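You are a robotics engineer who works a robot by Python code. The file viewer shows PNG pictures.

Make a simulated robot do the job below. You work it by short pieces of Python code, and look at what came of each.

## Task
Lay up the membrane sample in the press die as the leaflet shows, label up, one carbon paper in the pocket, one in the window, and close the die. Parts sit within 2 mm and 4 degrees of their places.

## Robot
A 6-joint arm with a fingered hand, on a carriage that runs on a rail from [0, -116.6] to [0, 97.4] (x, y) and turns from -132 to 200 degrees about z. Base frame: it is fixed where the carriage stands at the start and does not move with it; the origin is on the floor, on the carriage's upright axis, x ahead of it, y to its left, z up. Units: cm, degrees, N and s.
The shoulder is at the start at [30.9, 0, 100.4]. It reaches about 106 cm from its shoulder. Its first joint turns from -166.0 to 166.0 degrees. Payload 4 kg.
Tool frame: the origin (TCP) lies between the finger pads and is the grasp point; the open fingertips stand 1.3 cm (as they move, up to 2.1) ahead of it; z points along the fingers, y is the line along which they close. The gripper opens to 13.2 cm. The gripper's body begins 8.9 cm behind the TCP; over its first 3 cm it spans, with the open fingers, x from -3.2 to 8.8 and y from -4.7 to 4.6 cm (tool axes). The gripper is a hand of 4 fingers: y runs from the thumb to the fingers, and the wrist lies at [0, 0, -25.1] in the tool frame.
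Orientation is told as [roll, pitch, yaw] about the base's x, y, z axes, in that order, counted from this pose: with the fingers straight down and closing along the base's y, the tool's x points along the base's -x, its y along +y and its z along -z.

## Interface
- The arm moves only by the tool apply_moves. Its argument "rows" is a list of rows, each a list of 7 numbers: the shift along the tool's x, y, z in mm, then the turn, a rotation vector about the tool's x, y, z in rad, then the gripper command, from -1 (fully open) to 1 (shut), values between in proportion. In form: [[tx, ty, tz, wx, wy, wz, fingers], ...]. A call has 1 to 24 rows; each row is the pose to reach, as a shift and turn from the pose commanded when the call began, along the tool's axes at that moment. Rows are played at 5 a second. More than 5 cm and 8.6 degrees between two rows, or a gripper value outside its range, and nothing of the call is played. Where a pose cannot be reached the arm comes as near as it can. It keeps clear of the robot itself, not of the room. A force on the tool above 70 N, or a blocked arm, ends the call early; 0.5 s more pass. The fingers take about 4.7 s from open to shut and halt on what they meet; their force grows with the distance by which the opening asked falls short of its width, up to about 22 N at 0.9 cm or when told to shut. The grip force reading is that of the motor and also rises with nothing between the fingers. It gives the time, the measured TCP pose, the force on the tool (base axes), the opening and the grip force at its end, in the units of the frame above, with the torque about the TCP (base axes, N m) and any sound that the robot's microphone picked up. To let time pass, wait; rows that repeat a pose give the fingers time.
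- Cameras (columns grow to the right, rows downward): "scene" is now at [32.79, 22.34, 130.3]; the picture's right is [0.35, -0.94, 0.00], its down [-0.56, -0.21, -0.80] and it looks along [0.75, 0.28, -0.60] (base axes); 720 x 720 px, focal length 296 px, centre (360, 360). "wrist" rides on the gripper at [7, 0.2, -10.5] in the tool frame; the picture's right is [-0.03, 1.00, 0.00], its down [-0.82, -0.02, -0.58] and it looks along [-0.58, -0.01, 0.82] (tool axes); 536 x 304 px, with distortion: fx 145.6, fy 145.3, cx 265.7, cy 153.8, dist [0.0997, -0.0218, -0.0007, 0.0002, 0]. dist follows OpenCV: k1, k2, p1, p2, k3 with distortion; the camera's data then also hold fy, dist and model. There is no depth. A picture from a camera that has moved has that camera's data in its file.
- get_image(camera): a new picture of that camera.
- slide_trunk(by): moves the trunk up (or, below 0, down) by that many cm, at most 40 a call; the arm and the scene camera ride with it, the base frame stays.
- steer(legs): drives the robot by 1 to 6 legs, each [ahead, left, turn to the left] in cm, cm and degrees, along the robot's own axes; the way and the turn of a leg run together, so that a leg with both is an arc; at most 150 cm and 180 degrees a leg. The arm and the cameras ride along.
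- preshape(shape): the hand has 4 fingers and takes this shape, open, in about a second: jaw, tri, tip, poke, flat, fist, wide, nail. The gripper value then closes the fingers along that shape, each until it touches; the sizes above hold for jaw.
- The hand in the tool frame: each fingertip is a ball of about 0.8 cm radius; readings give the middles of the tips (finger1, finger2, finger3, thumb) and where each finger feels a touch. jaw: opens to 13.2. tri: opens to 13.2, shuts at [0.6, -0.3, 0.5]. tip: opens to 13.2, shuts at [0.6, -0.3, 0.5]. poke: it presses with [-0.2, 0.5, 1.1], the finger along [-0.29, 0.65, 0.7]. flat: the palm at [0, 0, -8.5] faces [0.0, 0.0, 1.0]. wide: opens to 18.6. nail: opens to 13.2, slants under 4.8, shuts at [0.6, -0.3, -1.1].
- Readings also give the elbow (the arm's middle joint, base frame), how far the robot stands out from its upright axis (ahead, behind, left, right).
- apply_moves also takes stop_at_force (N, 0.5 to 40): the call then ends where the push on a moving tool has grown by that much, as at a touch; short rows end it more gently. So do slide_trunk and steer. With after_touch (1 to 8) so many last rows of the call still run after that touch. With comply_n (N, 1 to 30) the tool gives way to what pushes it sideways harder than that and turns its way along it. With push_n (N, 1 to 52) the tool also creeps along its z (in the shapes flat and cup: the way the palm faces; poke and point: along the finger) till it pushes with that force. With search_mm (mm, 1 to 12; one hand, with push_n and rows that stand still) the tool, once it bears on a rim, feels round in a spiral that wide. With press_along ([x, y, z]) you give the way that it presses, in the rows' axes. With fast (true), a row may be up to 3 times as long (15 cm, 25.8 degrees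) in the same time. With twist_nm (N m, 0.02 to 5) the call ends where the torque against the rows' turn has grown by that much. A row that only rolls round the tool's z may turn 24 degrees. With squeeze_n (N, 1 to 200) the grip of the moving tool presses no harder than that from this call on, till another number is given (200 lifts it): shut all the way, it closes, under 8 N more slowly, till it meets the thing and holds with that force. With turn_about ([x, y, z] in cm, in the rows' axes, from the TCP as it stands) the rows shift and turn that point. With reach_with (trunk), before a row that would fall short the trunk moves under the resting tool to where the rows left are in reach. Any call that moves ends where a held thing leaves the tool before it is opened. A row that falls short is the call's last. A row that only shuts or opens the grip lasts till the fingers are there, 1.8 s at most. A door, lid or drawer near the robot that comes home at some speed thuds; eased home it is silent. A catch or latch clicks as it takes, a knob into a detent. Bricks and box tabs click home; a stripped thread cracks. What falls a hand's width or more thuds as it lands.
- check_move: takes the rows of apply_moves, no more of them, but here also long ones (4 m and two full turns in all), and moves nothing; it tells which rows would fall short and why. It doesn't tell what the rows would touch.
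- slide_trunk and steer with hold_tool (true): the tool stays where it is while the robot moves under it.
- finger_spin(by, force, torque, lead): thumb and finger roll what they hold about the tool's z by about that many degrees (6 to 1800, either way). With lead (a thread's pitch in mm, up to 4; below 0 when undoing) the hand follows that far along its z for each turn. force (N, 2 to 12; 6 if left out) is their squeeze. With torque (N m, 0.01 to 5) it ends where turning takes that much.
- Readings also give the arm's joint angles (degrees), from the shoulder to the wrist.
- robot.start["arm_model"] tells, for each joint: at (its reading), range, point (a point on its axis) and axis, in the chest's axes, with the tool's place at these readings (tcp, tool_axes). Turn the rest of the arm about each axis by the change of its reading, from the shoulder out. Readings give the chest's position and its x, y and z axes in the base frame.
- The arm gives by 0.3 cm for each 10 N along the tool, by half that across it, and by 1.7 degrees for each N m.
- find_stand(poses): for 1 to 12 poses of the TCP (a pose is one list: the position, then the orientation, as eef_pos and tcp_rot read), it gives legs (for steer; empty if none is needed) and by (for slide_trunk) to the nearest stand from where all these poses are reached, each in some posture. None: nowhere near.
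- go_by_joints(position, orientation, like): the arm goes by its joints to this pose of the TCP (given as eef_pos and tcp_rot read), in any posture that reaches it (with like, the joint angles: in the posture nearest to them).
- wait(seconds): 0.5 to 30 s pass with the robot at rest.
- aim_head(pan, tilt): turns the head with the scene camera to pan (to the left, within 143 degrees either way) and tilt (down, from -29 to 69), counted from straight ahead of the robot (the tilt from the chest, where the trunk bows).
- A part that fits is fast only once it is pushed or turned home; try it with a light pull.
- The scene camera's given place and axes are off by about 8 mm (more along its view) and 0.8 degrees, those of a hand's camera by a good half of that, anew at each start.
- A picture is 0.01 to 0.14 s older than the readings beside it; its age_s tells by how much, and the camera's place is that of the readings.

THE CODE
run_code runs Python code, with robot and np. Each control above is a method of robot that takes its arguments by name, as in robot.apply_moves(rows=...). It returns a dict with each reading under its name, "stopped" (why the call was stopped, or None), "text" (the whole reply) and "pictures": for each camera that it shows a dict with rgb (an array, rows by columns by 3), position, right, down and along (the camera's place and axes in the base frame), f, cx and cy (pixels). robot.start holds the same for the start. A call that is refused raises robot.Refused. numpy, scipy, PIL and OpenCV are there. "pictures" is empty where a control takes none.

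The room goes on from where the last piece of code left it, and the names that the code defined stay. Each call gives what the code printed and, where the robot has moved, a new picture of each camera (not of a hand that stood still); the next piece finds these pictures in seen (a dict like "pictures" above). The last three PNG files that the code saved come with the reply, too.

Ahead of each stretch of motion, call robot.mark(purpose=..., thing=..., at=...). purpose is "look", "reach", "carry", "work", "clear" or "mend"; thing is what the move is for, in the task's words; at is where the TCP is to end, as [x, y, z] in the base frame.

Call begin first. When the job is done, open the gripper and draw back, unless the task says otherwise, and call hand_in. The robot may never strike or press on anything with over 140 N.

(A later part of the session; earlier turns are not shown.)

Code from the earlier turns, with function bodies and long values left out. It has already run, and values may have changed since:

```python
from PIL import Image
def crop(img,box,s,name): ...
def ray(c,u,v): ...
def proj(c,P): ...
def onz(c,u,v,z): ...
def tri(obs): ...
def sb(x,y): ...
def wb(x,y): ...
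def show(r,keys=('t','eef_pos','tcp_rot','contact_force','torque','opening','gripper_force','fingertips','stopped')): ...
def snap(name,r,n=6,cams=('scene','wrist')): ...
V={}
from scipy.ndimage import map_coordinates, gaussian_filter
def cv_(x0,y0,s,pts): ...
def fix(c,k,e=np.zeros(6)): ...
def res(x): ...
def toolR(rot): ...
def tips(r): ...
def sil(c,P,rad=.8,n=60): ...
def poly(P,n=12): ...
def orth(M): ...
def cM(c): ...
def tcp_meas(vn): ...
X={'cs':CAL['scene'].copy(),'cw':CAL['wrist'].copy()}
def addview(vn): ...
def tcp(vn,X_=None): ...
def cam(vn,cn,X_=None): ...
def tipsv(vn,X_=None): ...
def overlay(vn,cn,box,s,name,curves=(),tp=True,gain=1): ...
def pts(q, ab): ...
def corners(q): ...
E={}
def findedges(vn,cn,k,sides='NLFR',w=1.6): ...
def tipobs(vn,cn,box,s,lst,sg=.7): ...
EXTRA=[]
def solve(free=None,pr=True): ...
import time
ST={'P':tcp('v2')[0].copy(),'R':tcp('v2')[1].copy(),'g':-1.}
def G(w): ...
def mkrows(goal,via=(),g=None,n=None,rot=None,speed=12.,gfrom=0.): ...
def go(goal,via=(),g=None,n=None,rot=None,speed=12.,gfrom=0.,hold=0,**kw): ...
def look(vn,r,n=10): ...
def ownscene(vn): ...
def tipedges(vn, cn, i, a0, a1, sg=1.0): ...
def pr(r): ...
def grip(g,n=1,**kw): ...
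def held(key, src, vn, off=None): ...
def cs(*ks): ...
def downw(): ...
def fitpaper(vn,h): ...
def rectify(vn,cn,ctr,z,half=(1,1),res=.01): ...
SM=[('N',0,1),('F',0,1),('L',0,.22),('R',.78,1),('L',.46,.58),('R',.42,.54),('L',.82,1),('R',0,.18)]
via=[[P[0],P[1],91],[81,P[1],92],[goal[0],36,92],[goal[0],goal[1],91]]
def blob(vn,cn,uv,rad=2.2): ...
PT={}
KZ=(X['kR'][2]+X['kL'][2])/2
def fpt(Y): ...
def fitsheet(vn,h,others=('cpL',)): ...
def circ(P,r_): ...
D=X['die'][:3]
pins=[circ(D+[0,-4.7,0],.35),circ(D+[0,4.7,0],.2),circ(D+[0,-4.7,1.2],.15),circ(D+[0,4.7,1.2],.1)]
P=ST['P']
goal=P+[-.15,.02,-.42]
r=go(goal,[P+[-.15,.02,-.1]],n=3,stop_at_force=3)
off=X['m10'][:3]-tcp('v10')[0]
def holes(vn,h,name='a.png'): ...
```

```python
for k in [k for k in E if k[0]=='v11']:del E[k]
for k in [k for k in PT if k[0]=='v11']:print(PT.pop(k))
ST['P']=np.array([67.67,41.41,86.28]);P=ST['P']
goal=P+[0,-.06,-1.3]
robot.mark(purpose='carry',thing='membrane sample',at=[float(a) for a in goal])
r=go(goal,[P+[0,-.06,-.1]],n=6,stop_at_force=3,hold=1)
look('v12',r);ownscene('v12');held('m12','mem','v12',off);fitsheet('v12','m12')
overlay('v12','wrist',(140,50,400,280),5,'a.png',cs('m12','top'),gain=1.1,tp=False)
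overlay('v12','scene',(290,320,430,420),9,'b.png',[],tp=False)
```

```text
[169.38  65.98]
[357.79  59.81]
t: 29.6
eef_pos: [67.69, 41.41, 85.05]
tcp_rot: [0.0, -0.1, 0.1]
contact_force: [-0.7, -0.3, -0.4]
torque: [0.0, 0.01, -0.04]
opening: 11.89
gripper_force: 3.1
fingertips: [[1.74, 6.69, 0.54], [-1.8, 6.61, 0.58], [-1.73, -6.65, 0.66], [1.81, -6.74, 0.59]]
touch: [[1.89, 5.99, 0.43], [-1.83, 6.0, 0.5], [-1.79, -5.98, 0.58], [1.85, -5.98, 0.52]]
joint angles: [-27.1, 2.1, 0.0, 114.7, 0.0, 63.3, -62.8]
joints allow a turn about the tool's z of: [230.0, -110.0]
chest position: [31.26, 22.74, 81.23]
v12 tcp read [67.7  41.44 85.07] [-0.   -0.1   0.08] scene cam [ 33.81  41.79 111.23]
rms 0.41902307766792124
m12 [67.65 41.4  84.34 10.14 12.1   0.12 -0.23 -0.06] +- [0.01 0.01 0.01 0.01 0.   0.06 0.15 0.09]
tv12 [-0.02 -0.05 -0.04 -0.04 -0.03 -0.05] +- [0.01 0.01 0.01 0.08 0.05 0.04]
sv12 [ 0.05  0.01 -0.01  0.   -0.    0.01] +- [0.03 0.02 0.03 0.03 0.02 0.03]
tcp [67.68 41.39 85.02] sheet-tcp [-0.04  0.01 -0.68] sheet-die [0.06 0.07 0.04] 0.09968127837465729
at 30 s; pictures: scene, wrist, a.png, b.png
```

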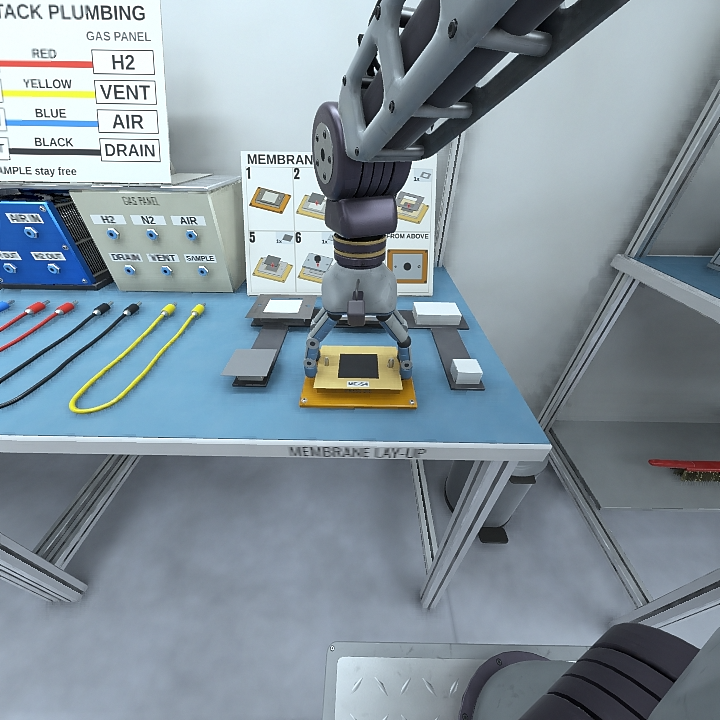

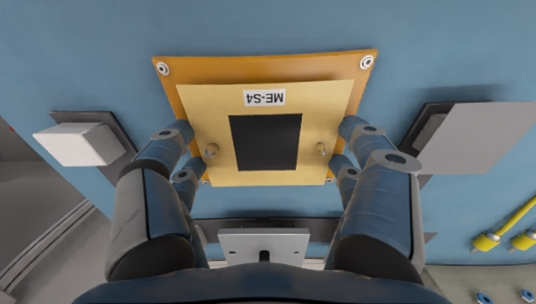

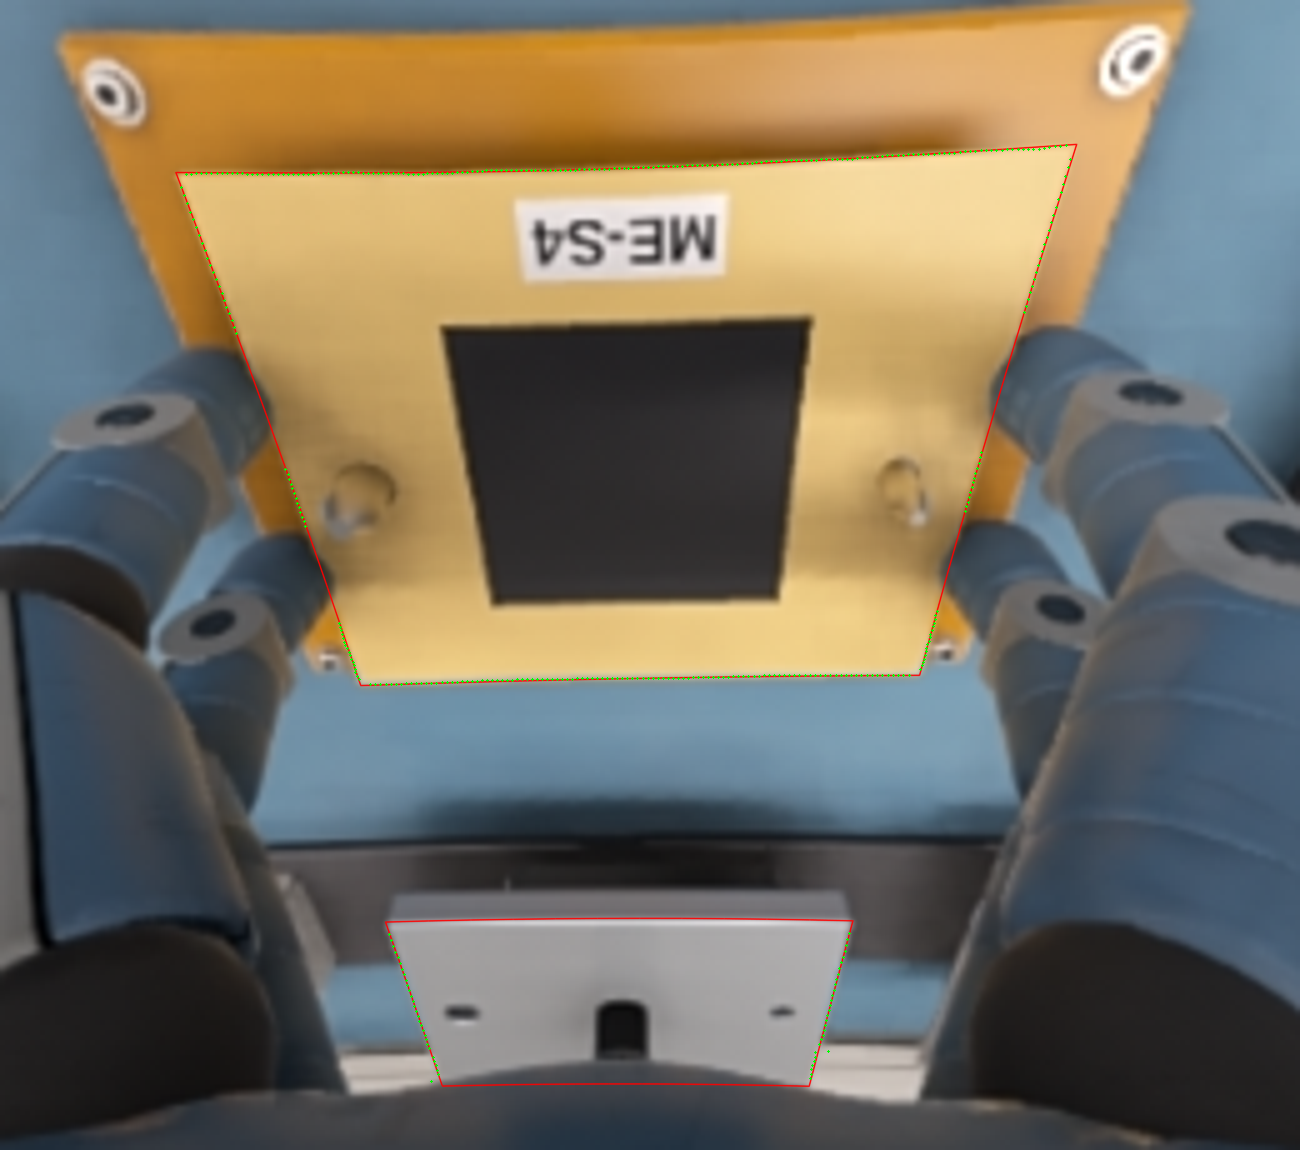

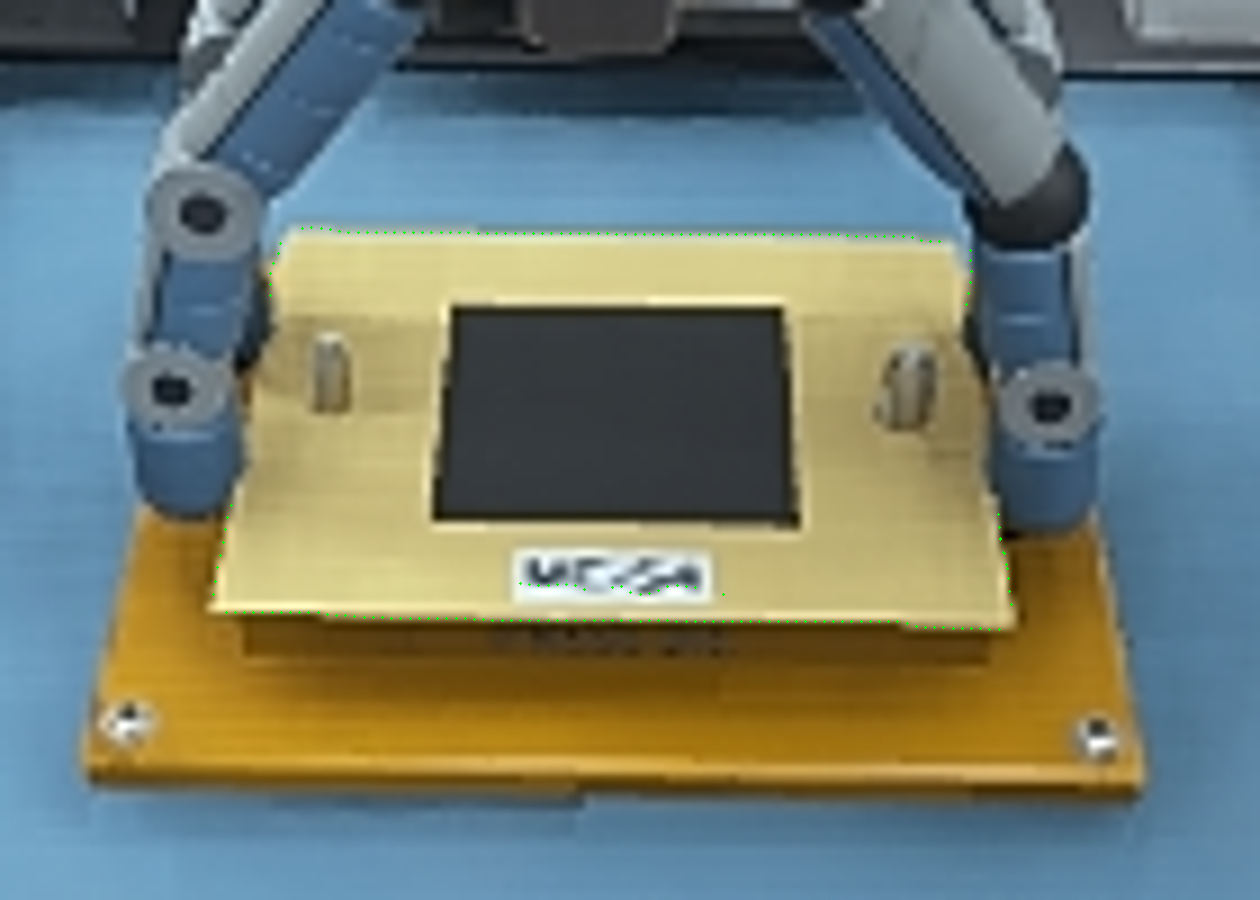

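```python
del E['v12','scene','die']
robot.mark(purpose='clear',thing='membrane sample',at=[67.68,41.39,85.02])
r=grip(G(12.9))
look('v13',r);ownscene('v13')
ST['P']=np.array([67.68,41.39,85.02]);P=ST['P']
goal=[85.58,56.33,87.3]
via=[[P[0],P[1],90],[P[0],P[1],93],[P[0],P[1]+1,93],[72,56,93],[85.58,56.33,93]]
rows=mkrows(goal,via,n=16);print((np.array(rows)[:,:3]/10@ST['R'].T+P))
robot.mark(purpose='reach',thing='window frame',at=goal)
r=go(goal,via,n=16)
look('v14',r);ownscene('v14')
findedges('v14','wrist','fr',w=3);solve(['tv14'],pr=False);findedges('v14','wrist','fr')
findedges('v14','scene','cpL');findedges('v14','scene','fr','N')
held('m14','mem','v14');X['m14'][:3]=X['m12'][:3];findedges('v14','scene','m14')
downw();solve(['fr','tv14','sv14','m14']);print(tcp('v14')[0])
overlay('v14','wrist',(140,50,420,220),5,'a.png',cs('fr','top'),gain=1.1)
overlay('v14','scene',(230,260,430,410),7,'b.png',[],tp=False)
d=np.abs(V['v13']['wrist']['avg']-V['v12']['wrist']['avg']);crop(np.clip(d*3,0,255).astype(np.uint8),(140,50,400,220),4,'c.png')
```

```text
t: 30.9
eef_pos: [67.69, 41.42, 85.06]
tcp_rot: [0.0, -0.1, 0.1]
contact_force: [0.0, -0.7, 0.4]
mean force: [0.27, 0.04, 0.0]
torque: [-0.02, -0.01, 0.0]
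opening: 12.97
gripper_force: 0.0
fingertips: [[1.84, 7.22, 0.62], [-1.71, 7.17, 0.59], [-1.84, -7.27, 0.43], [1.81, -7.29, 0.65]]
chest position: [31.26, 22.74, 81.23]
v13 tcp read [67.7  41.45 85.08] [ 0.  -0.1  0.1] scene cam [ 33.81  41.79 111.23]
[[67.68 41.39 85.33]
 [67.68 41.39 86.23]
 [67.69 41.42 87.7 ]
 [67.77 41.7  89.65]
 [68.34 43.05 91.49]
 [69.64 45.32 92.3 ]
 [71.4  47.71 92.57]
 [73.5  49.99 92.58]
 [75.84 52.02 92.39]
 [78.29 53.69 92.02]
 [80.67 54.94 91.44]
 [82.79 55.75 90.65]
 [84.42 56.17 89.61]
 [85.32 56.31 88.47]
 [85.56 56.33 87.61]
 [85.58 56.33 87.3 ]]
t: 34.3
eef_pos: [85.6, 56.21, 87.18]
tcp_rot: [0.0, 0.0, 0.1]
contact_force: [-0.2, -0.3, -0.2]
torque: [-0.03, 0.05, 0.03]
opening: 13.07
gripper_force: 0.1
fingertips: [[1.84, 7.33, 0.61], [-1.71, 7.17, 0.59], [-1.84, -7.23, 0.63], [1.81, -7.29, 0.65]]
joint angles: [-31.6, 32.4, 0.0, 67.6, 0.0, 80.0, -58.4]
joints allow a turn about the tool's z of: [230.0, -110.0]
chest position: [31.26, 22.74, 81.23]
v14 tcp read [85.58 56.16 87.14] [-0.05  0.    0.06] scene cam [ 33.81  41.79 111.23]
rms 0.40081186260959195
fr [85.57 56.33 84.72 10.02 12.02  0.1 ] +- [0.03 0.01 0.02 0.02 0.01 0.08]
tv14 [-0.04  0.01 -0.03  0.01  0.    0.03] +- [0.03 0.01 0.02 0.08 0.07 0.07]
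sv14 [ 0.01 -0.01  0.01 -0.    0.    0.02] +- [0.03 0.02 0.03 0.03 0.02 0.03]
m14 [67.72 41.38 84.23 10.14 12.1   0.13  0.06 -0.01] +- [0.06 0.02 0.05 0.   0.   0.2  0.25 0.15]
[85.55 56.18 87.11]
at 34 s; pictures: scene, wrist, a.png, b.png, c.png
```

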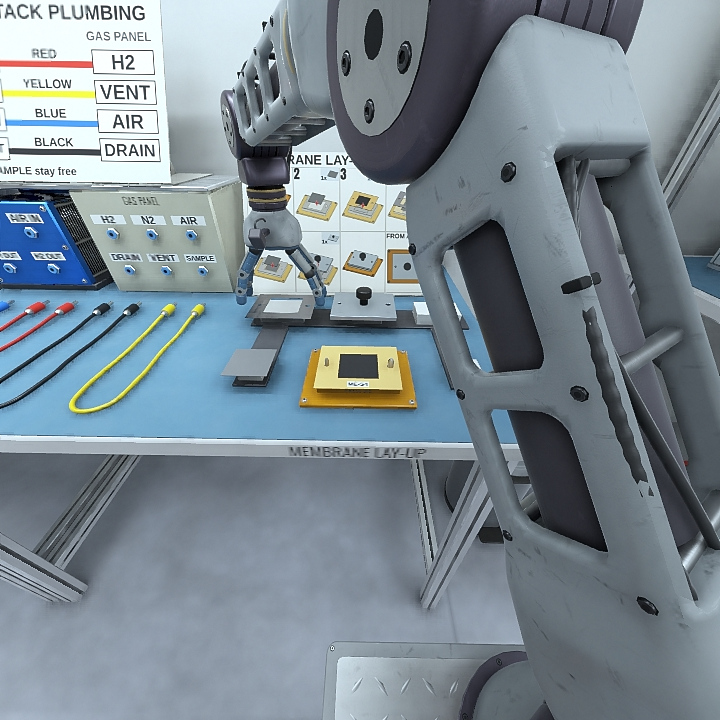

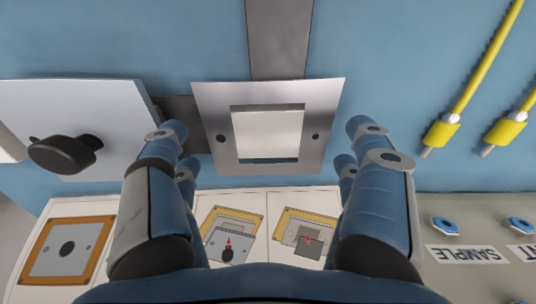

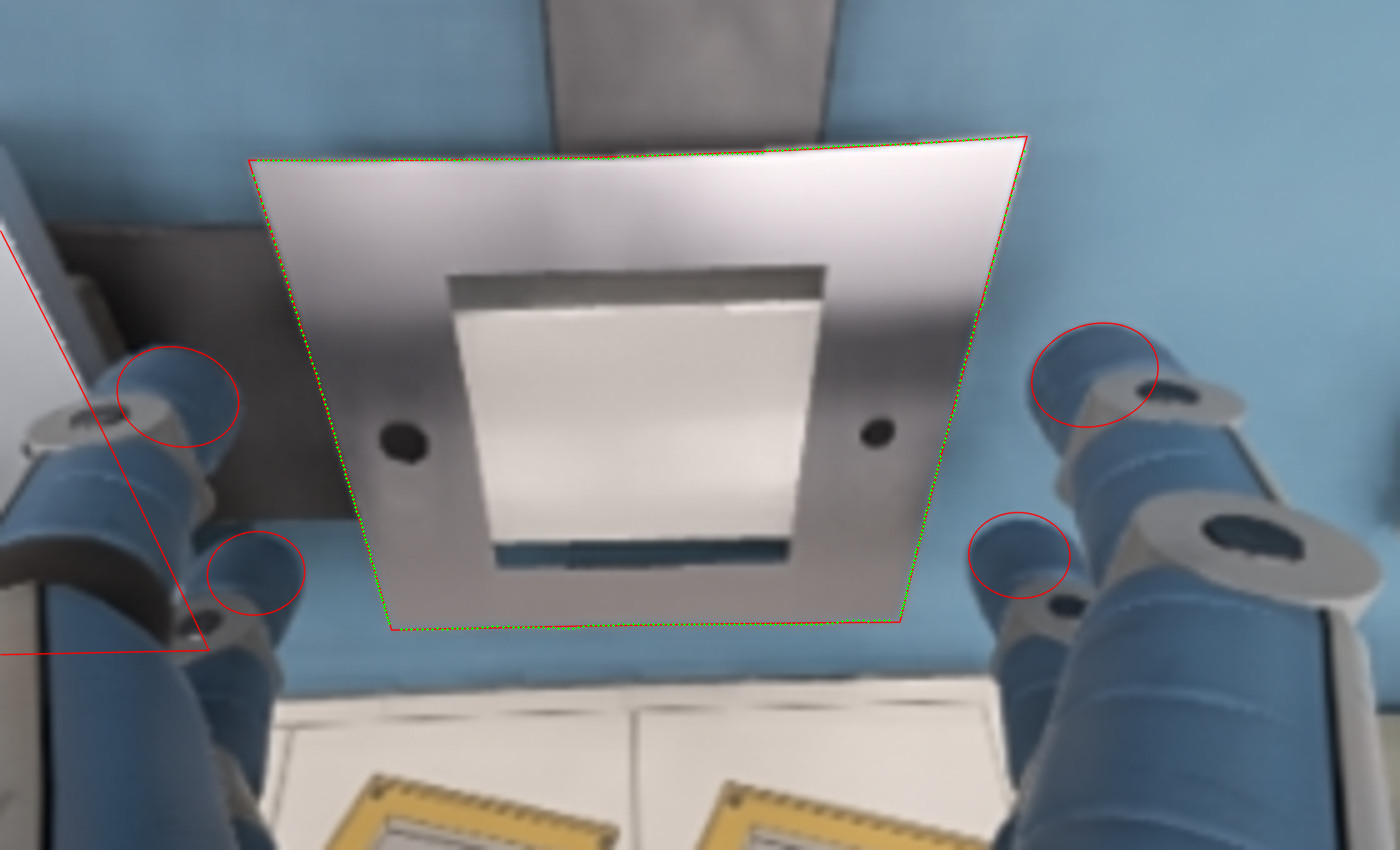

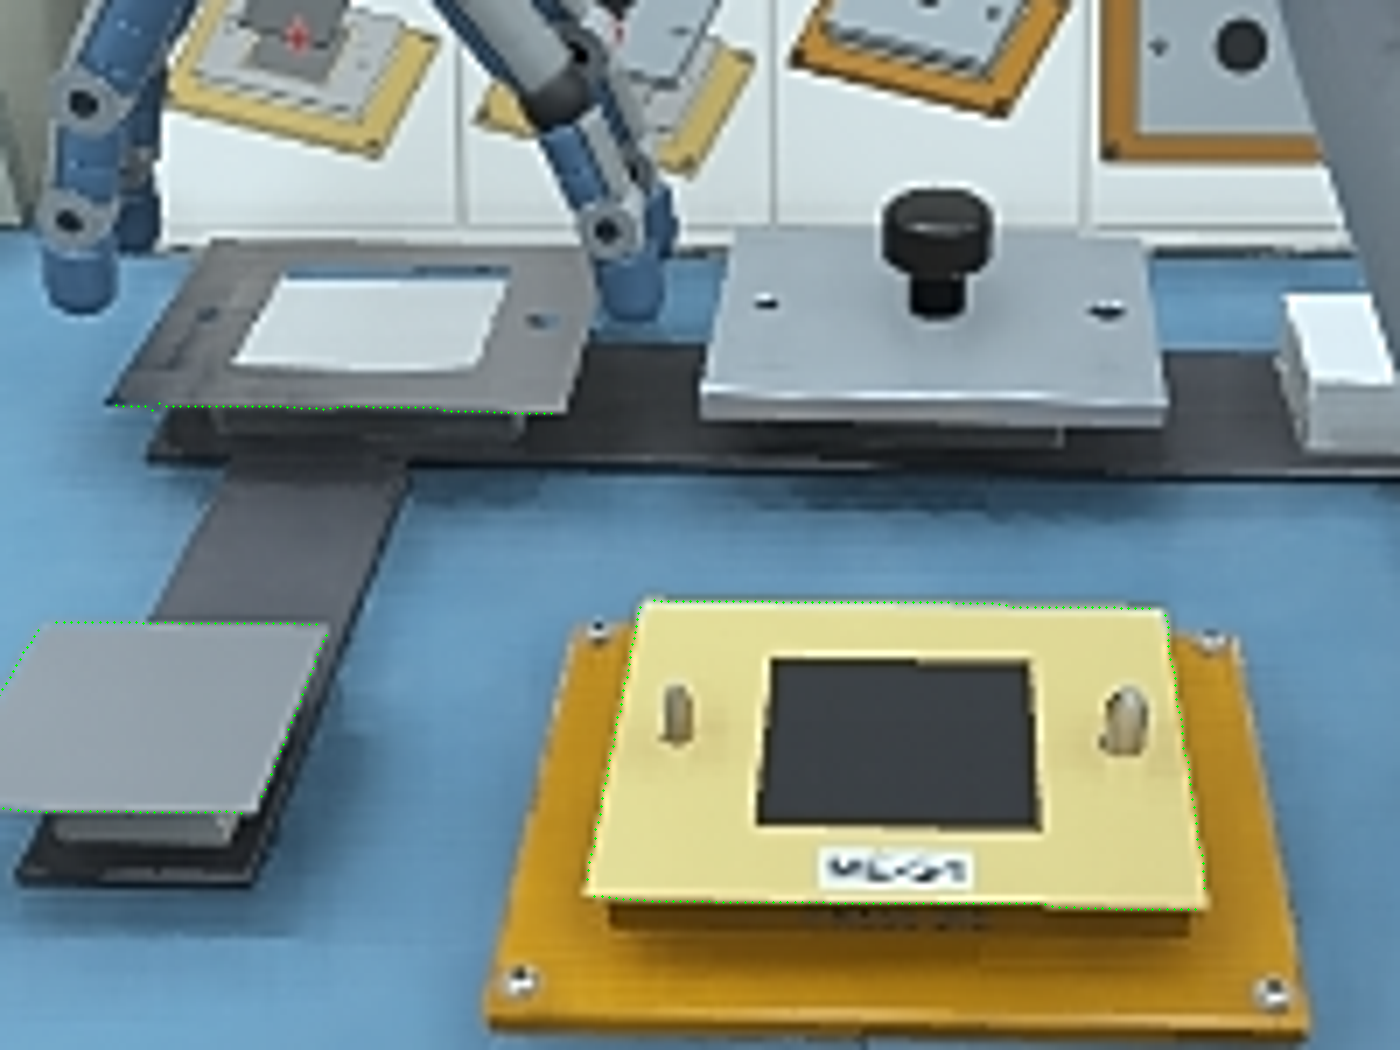

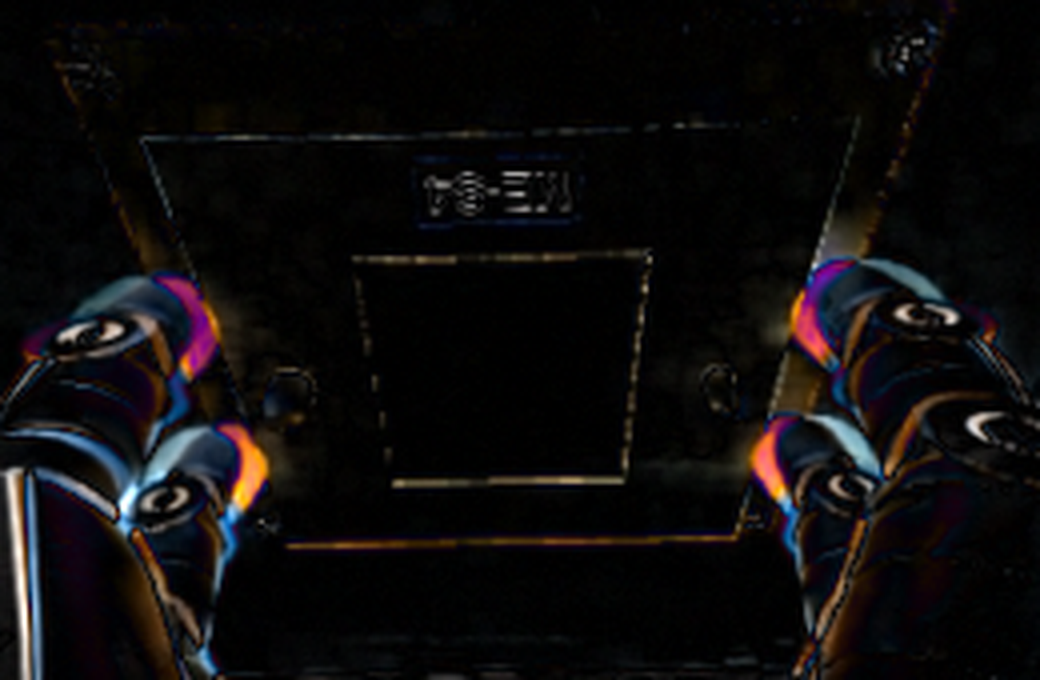

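```python
ST['P']=tcp('v14')[0].copy();P=ST['P']
goal=np.array([85.56,56.31,85.33])
robot.mark(purpose='reach',thing='window frame',at=[float(a) for a in goal])
r=go(goal,[[goal[0],goal[1],P[2]-.4]],n=4,stop_at_force=4)
if not r['stopped']:r=grip(1,squeeze_n=3.5)
look('v15',r);ownscene('v15')
held('f15','fr','v15');findedges('v15','wrist','f15',SM,w=3);solve(['f15'],pr=False);findedges('v15','wrist','f15',SM);downw();solve(['f15'])
off=X['f15'][:3]-tcp('v15')[0];print(off)
overlay('v15','wrist',(140,50,420,220),5,'a.png',cs('f15'),gain=1.1)
```

```text
t: 35.6
eef_pos: [85.6, 56.35, 85.45]
tcp_rot: [0.0, -0.1, 0.1]
contact_force: [0.4, -0.2, -0.1]
torque: [-0.02, -0.01, 0.0]
opening: 13.07
gripper_force: 0.1
fingertips: [[1.84, 7.33, 0.61], [-1.71, 7.17, 0.59], [-1.84, -7.23, 0.63], [1.81, -7.29, 0.65]]
joint angles: [-31.8, 32.8, 0.0, 69.7, 0.0, 77.5, -58.2]
joints allow a turn about the tool's z of: [230.0, -110.0]
chest position: [31.26, 22.74, 81.23]
t: 36.9
eef_pos: [85.59, 56.35, 85.47]
tcp_rot: [0.0, -0.1, 0.1]
contact_force: [0.2, 0.0, -1.6]
mean force: [0.11, -0.03, -0.04]
torque: [-0.03, -0.02, 0.0]
opening: 11.75
gripper_force: 3.8
fingertips: [[1.73, 6.61, 0.54], [-1.85, 6.6, 0.47], [-1.82, -6.57, 0.54], [1.81, -6.69, 0.64]]
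touch: [[1.78, 5.97, 0.57], [-1.76, 6.01, 0.51], [-1.8, -6.02, 0.49], [1.76, -6.04, 0.65]]
chest position: [31.26, 22.74, 81.23]
v15 tcp read [85.55 56.38 85.42] [-0.02 -0.1   0.05] scene cam [ 33.81  41.79 111.23]
rms 0.39536688593792424
f15 [85.58 56.35 84.81 10.02 12.02  0.33  0.12  0.1 ] +- [0.01 0.01 0.01 0.   0.   0.06 0.21 0.09]
[ 0.03 -0.03 -0.61]
at 37 s; pictures: scene, wrist, a.png
```

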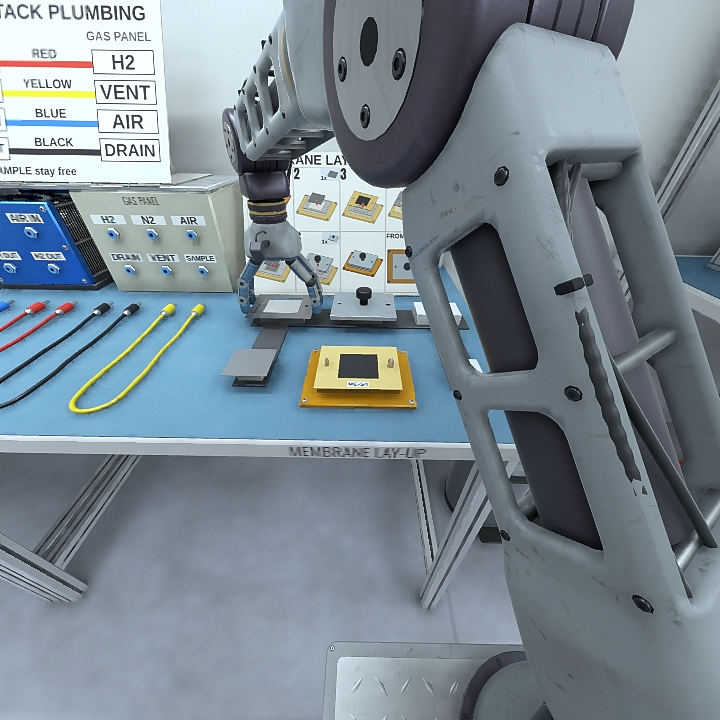

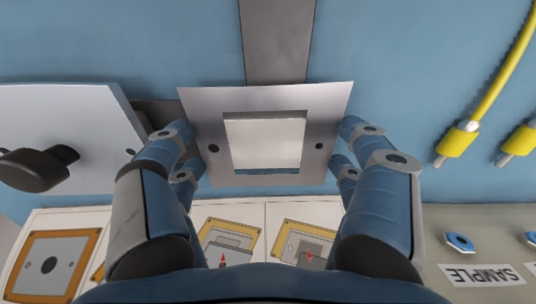

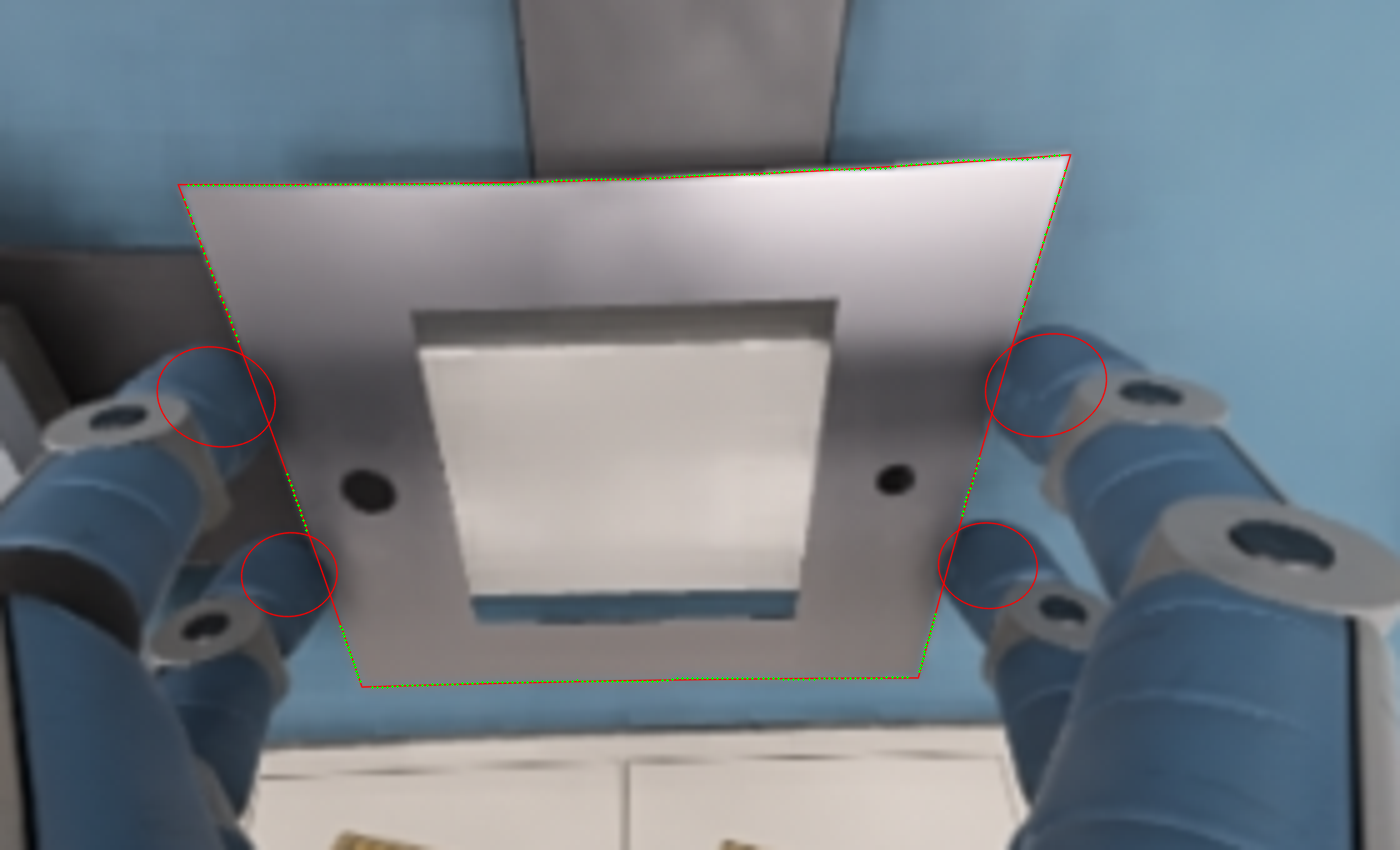

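```python
ST['P']=np.array([85.55,56.36,85.38]);P=ST['P']
goal=np.array([67.55,41.39,86.6])
via=[[P[0],P[1],91],[81,P[1],92],[goal[0],46.5,92],[goal[0],goal[1],91]]
robot.mark(purpose='carry',thing='window frame',at=[float(a) for a in goal])
r=go(goal,via,n=16,hold=1)
look('v16',r);ownscene('v16');held('f16','fr','v16',off)
def fitsheet(vn,h,others=(('cpL','NLFR'),('m14',[('N',0,1),('L',0,.1),('R',.9,1)]))):
    for k in('kR','kL'):PT[vn,k]=blob(vn,'wrist',proj(cam(vn,'wrist'),X[k])[0])
    solve(['t'+vn],pr=False);X[h][:3]=tcp(vn)[0]+off
    for it in range(2):
        findedges(vn,'wrist',h,SM,w=2.5 if it==0 else 1.6);findedges(vn,'wrist','top','LR',w=2)
        findedges(vn,'scene',h,[('N',0,1),('F',0,1),('L',0,.25),('R',.75,1),('L',.8,1),('R',0,.2)])
        for k,s_ in others:findedges(vn,'scene',k,s_)
        downw();solve([h,'t'+vn,'s'+vn],pr=it==1)
    print('tcp',tcp(vn)[0],'sheet-tcp',X[h][:3]-tcp(vn)[0],'sheet-die',X[h][:3]-X['die'][:3],X[h][5]-X['die'][5])
fitsheet('v16','f16')
overlay('v16','wrist',(140,40,400,210),5.5,'a.png',cs('f16'),gain=1.1,tp=False)
overlay('v16','scene',(290,310,430,420),9,'b.png',cs('f16'),tp=False)
holes('v16','f16','c.png')
```

```text
t: 38.3
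eef_pos: [84.27, 55.96, 89.06]
tcp_rot: [0.0, -0.1, 0.1]
contact_force: [0.7, -0.2, 0.1]
torque: [-0.02, 0.02, 0.04]
opening: 10.0
gripper_force: 0.1
fingertips: [[1.77, 5.94, 0.44], [-1.78, 5.81, 0.41], [-1.81, -5.58, 0.5], [1.8, -5.63, 0.46]]
joint angles: [-32.1, 30.1, 0.0, 68.6, 0.0, 81.2, -57.9]
joints allow a turn about the tool's z of: [230.0, -110.0]
chest position: [31.26, 22.74, 81.23]
stopped in row 4: the held thing left the tool; the commanded pose is now the measured one
v16 tcp read [84.27 55.99 89.02] [-0.01 -0.15  0.08] scene cam [ 33.81  41.79 111.23]
Traceback (most recent call last):
  File "code23", line 17, in <module>
    fitsheet('v16','f16')
    ~~~~~~~~^^^^^^^^^^^^^
  File "code23", line 9, in fitsheet
    for k in('kR','kL'):PT[vn,k]=blob(vn,'wrist',proj(cam(vn,'wrist'),X[k])[0])
                                 ~~~~^^^^^^^^^^^^^^^^^^^^^^^^^^^^^^^^^^^^^^^^^^
  File "code18", line 4, in blob
    g=gaussian_filter(a,.9)-gaussian_filter(a,2.6);s=g[v-3:v+4,u-3:u+4];j,i=np.unravel_index(s.argmin(),s.shape);u+=i-3;v+=j-3
                                                                                             ~~~~~~~~^^
ValueError: attempt to get argmin of an empty sequence
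at 41 s; pictures: scene, wrist
```

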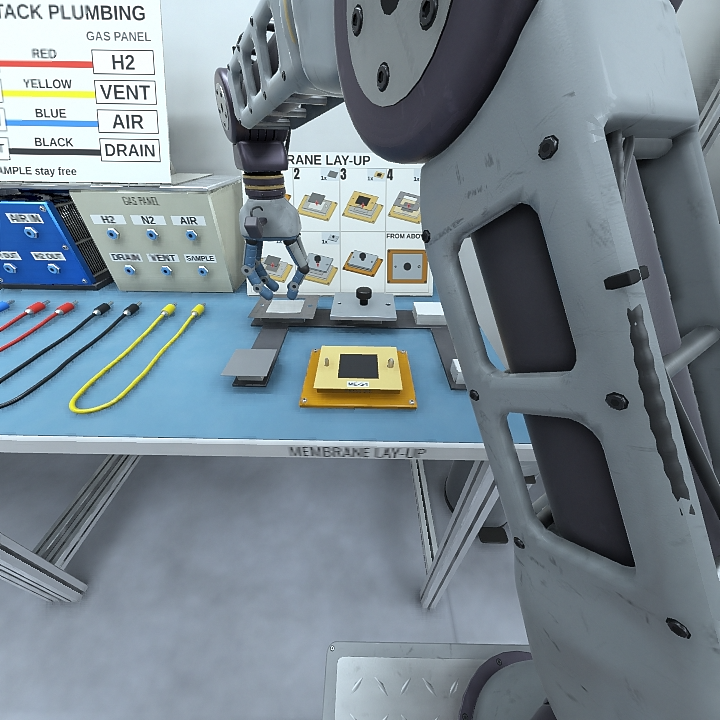

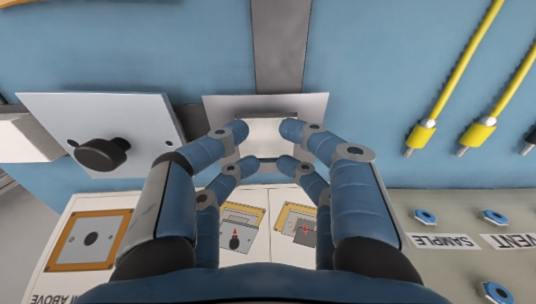

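```python
for k in [k for k in PT if k[0]=='v16']:PT.pop(k)
X['f16'][:6]=X['fr']
overlay('v16','wrist',(170,70,370,210),6.5,'a.png',cs('fr'),gain=1.1,tp=False)
overlay('v16','scene',(230,260,350,340),10,'b.png',cs('fr'),tp=False)
print(robot.get_image(camera='wrist')['text'])
```

```text
taken
at 42 s; pictures: a.png, b.png
```

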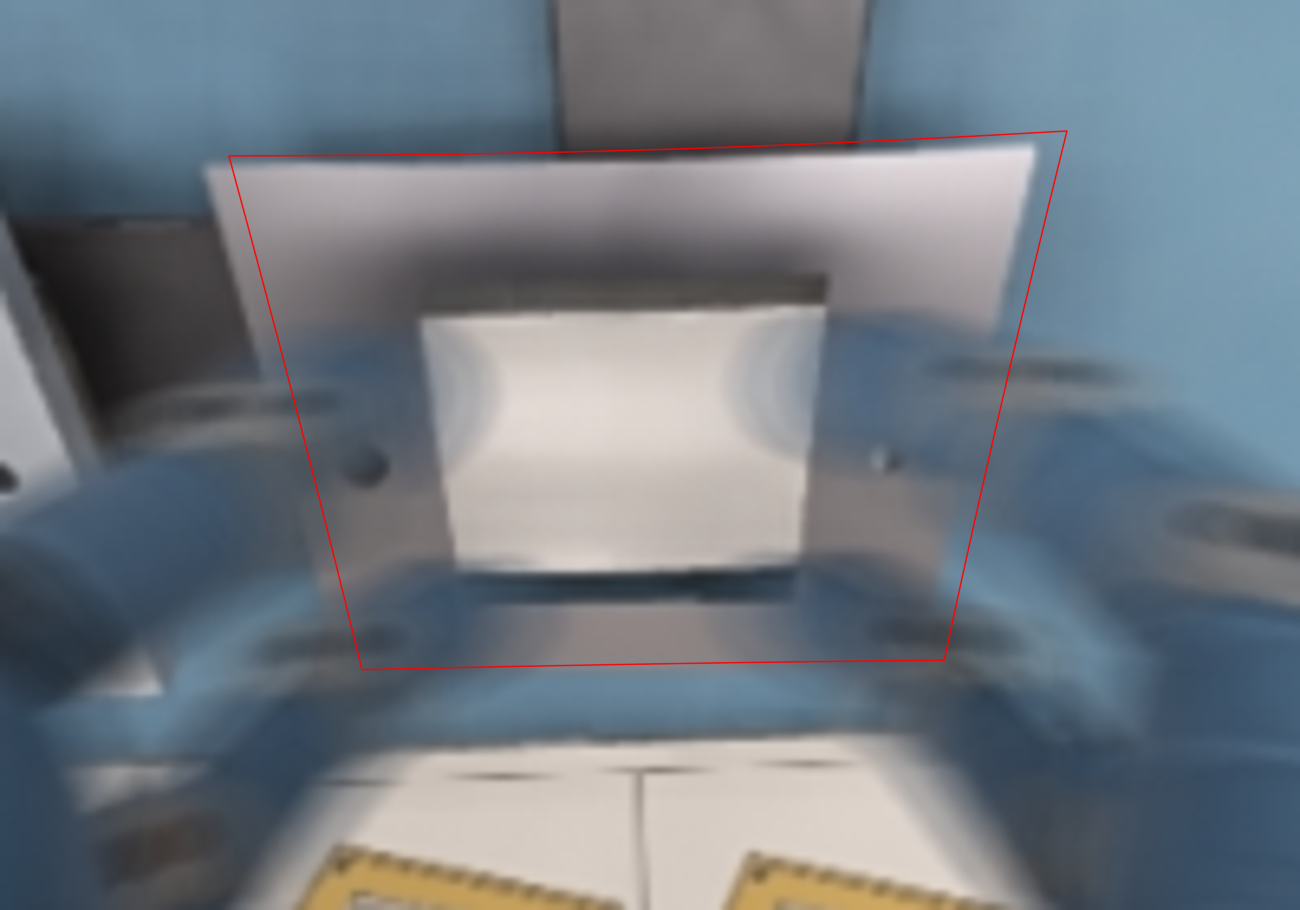

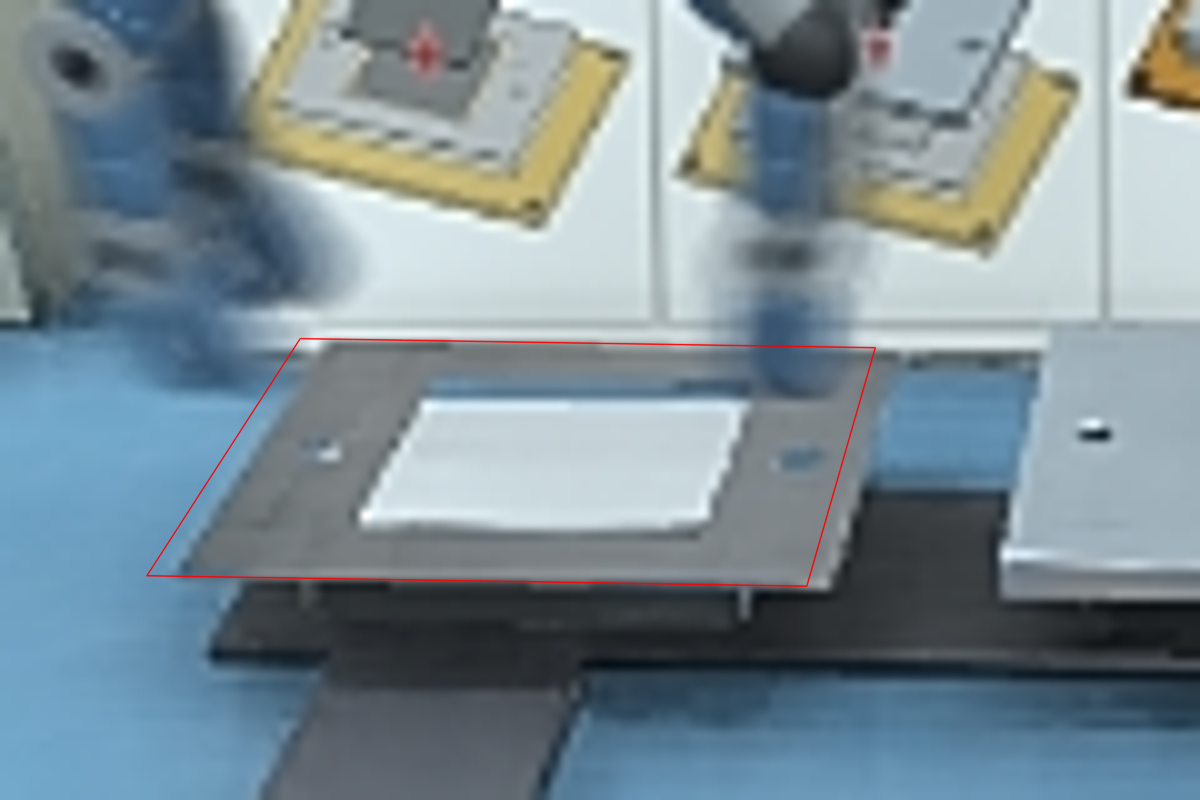

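```python
ST['P']=np.array([84.27,55.99,89.03])
goal=np.array([85.68,55.87,87.1])
robot.mark(purpose='mend',thing='window frame',at=[float(a) for a in goal])
r=go(goal,g=G(13.0),n=20)
if r['opening']<12.8:
    time.sleep(1.5)
look('v17',r);ownscene('v17')
held('f17','fr','v17');X['f17'][:3]=[85.68,55.87,84.74]
findedges('v17','wrist','f17',w=3);solve(['f17'],pr=False);findedges('v17','wrist','f17')
findedges('v17','scene','cpL');findedges('v17','scene','f17','NL');findedges('v17','scene','m14')
downw();solve(['f17','tv17','sv17']);print(tcp('v17')[0],X['f17'][:3]-tcp('v17')[0])
overlay('v17','wrist',(140,50,420,220),5,'a.png',cs('f17'),gain=1.1)
overlay('v17','scene',(225,250,345,340),11,'b.png',cs('f17'),tp=True)
```

```text
t: 48.7
eef_pos: [85.67, 55.86, 87.09]
tcp_rot: [0.0, -0.1, 0.1]
contact_force: [-0.2, 0.3, 0.5]
torque: [-0.01, 0.0, -0.02]
opening: 13.05
gripper_force: 0.0
fingertips: [[1.79, 7.32, 0.46], [-1.79, 7.26, 0.55], [-1.83, -7.34, 0.53], [1.76, -7.35, 0.45]]
joint angles: [-31.4, 32.3, 0.0, 67.9, 0.0, 79.8, -58.6]
joints allow a turn about the tool's z of: [230.0, -110.0]
chest position: [31.26, 22.75, 81.23]
v17 tcp read [85.69 55.87 87.14] [ 0.   -0.14  0.1 ] scene cam [ 33.81  41.79 111.23]
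rms 0.3873555332882099
f17 [85.66 55.84 84.74 10.03 12.02 -0.21 -0.12 -0.25] +- [0.04 0.03 0.03 0.   0.   0.12 0.22 0.17]
tv17 [-0.03  0.01 -0.05 -0.    0.   -0.01] +- [0.04 0.03 0.03 0.08 0.08 0.08]
sv17 [ 0.   -0.    0.01  0.    0.    0.02] +- [0.02 0.02 0.03 0.03 0.02 0.02]
[85.66 55.88 87.09] [-0.01 -0.04 -2.36]
at 49 s; pictures: scene, wrist, a.png, b.png
```

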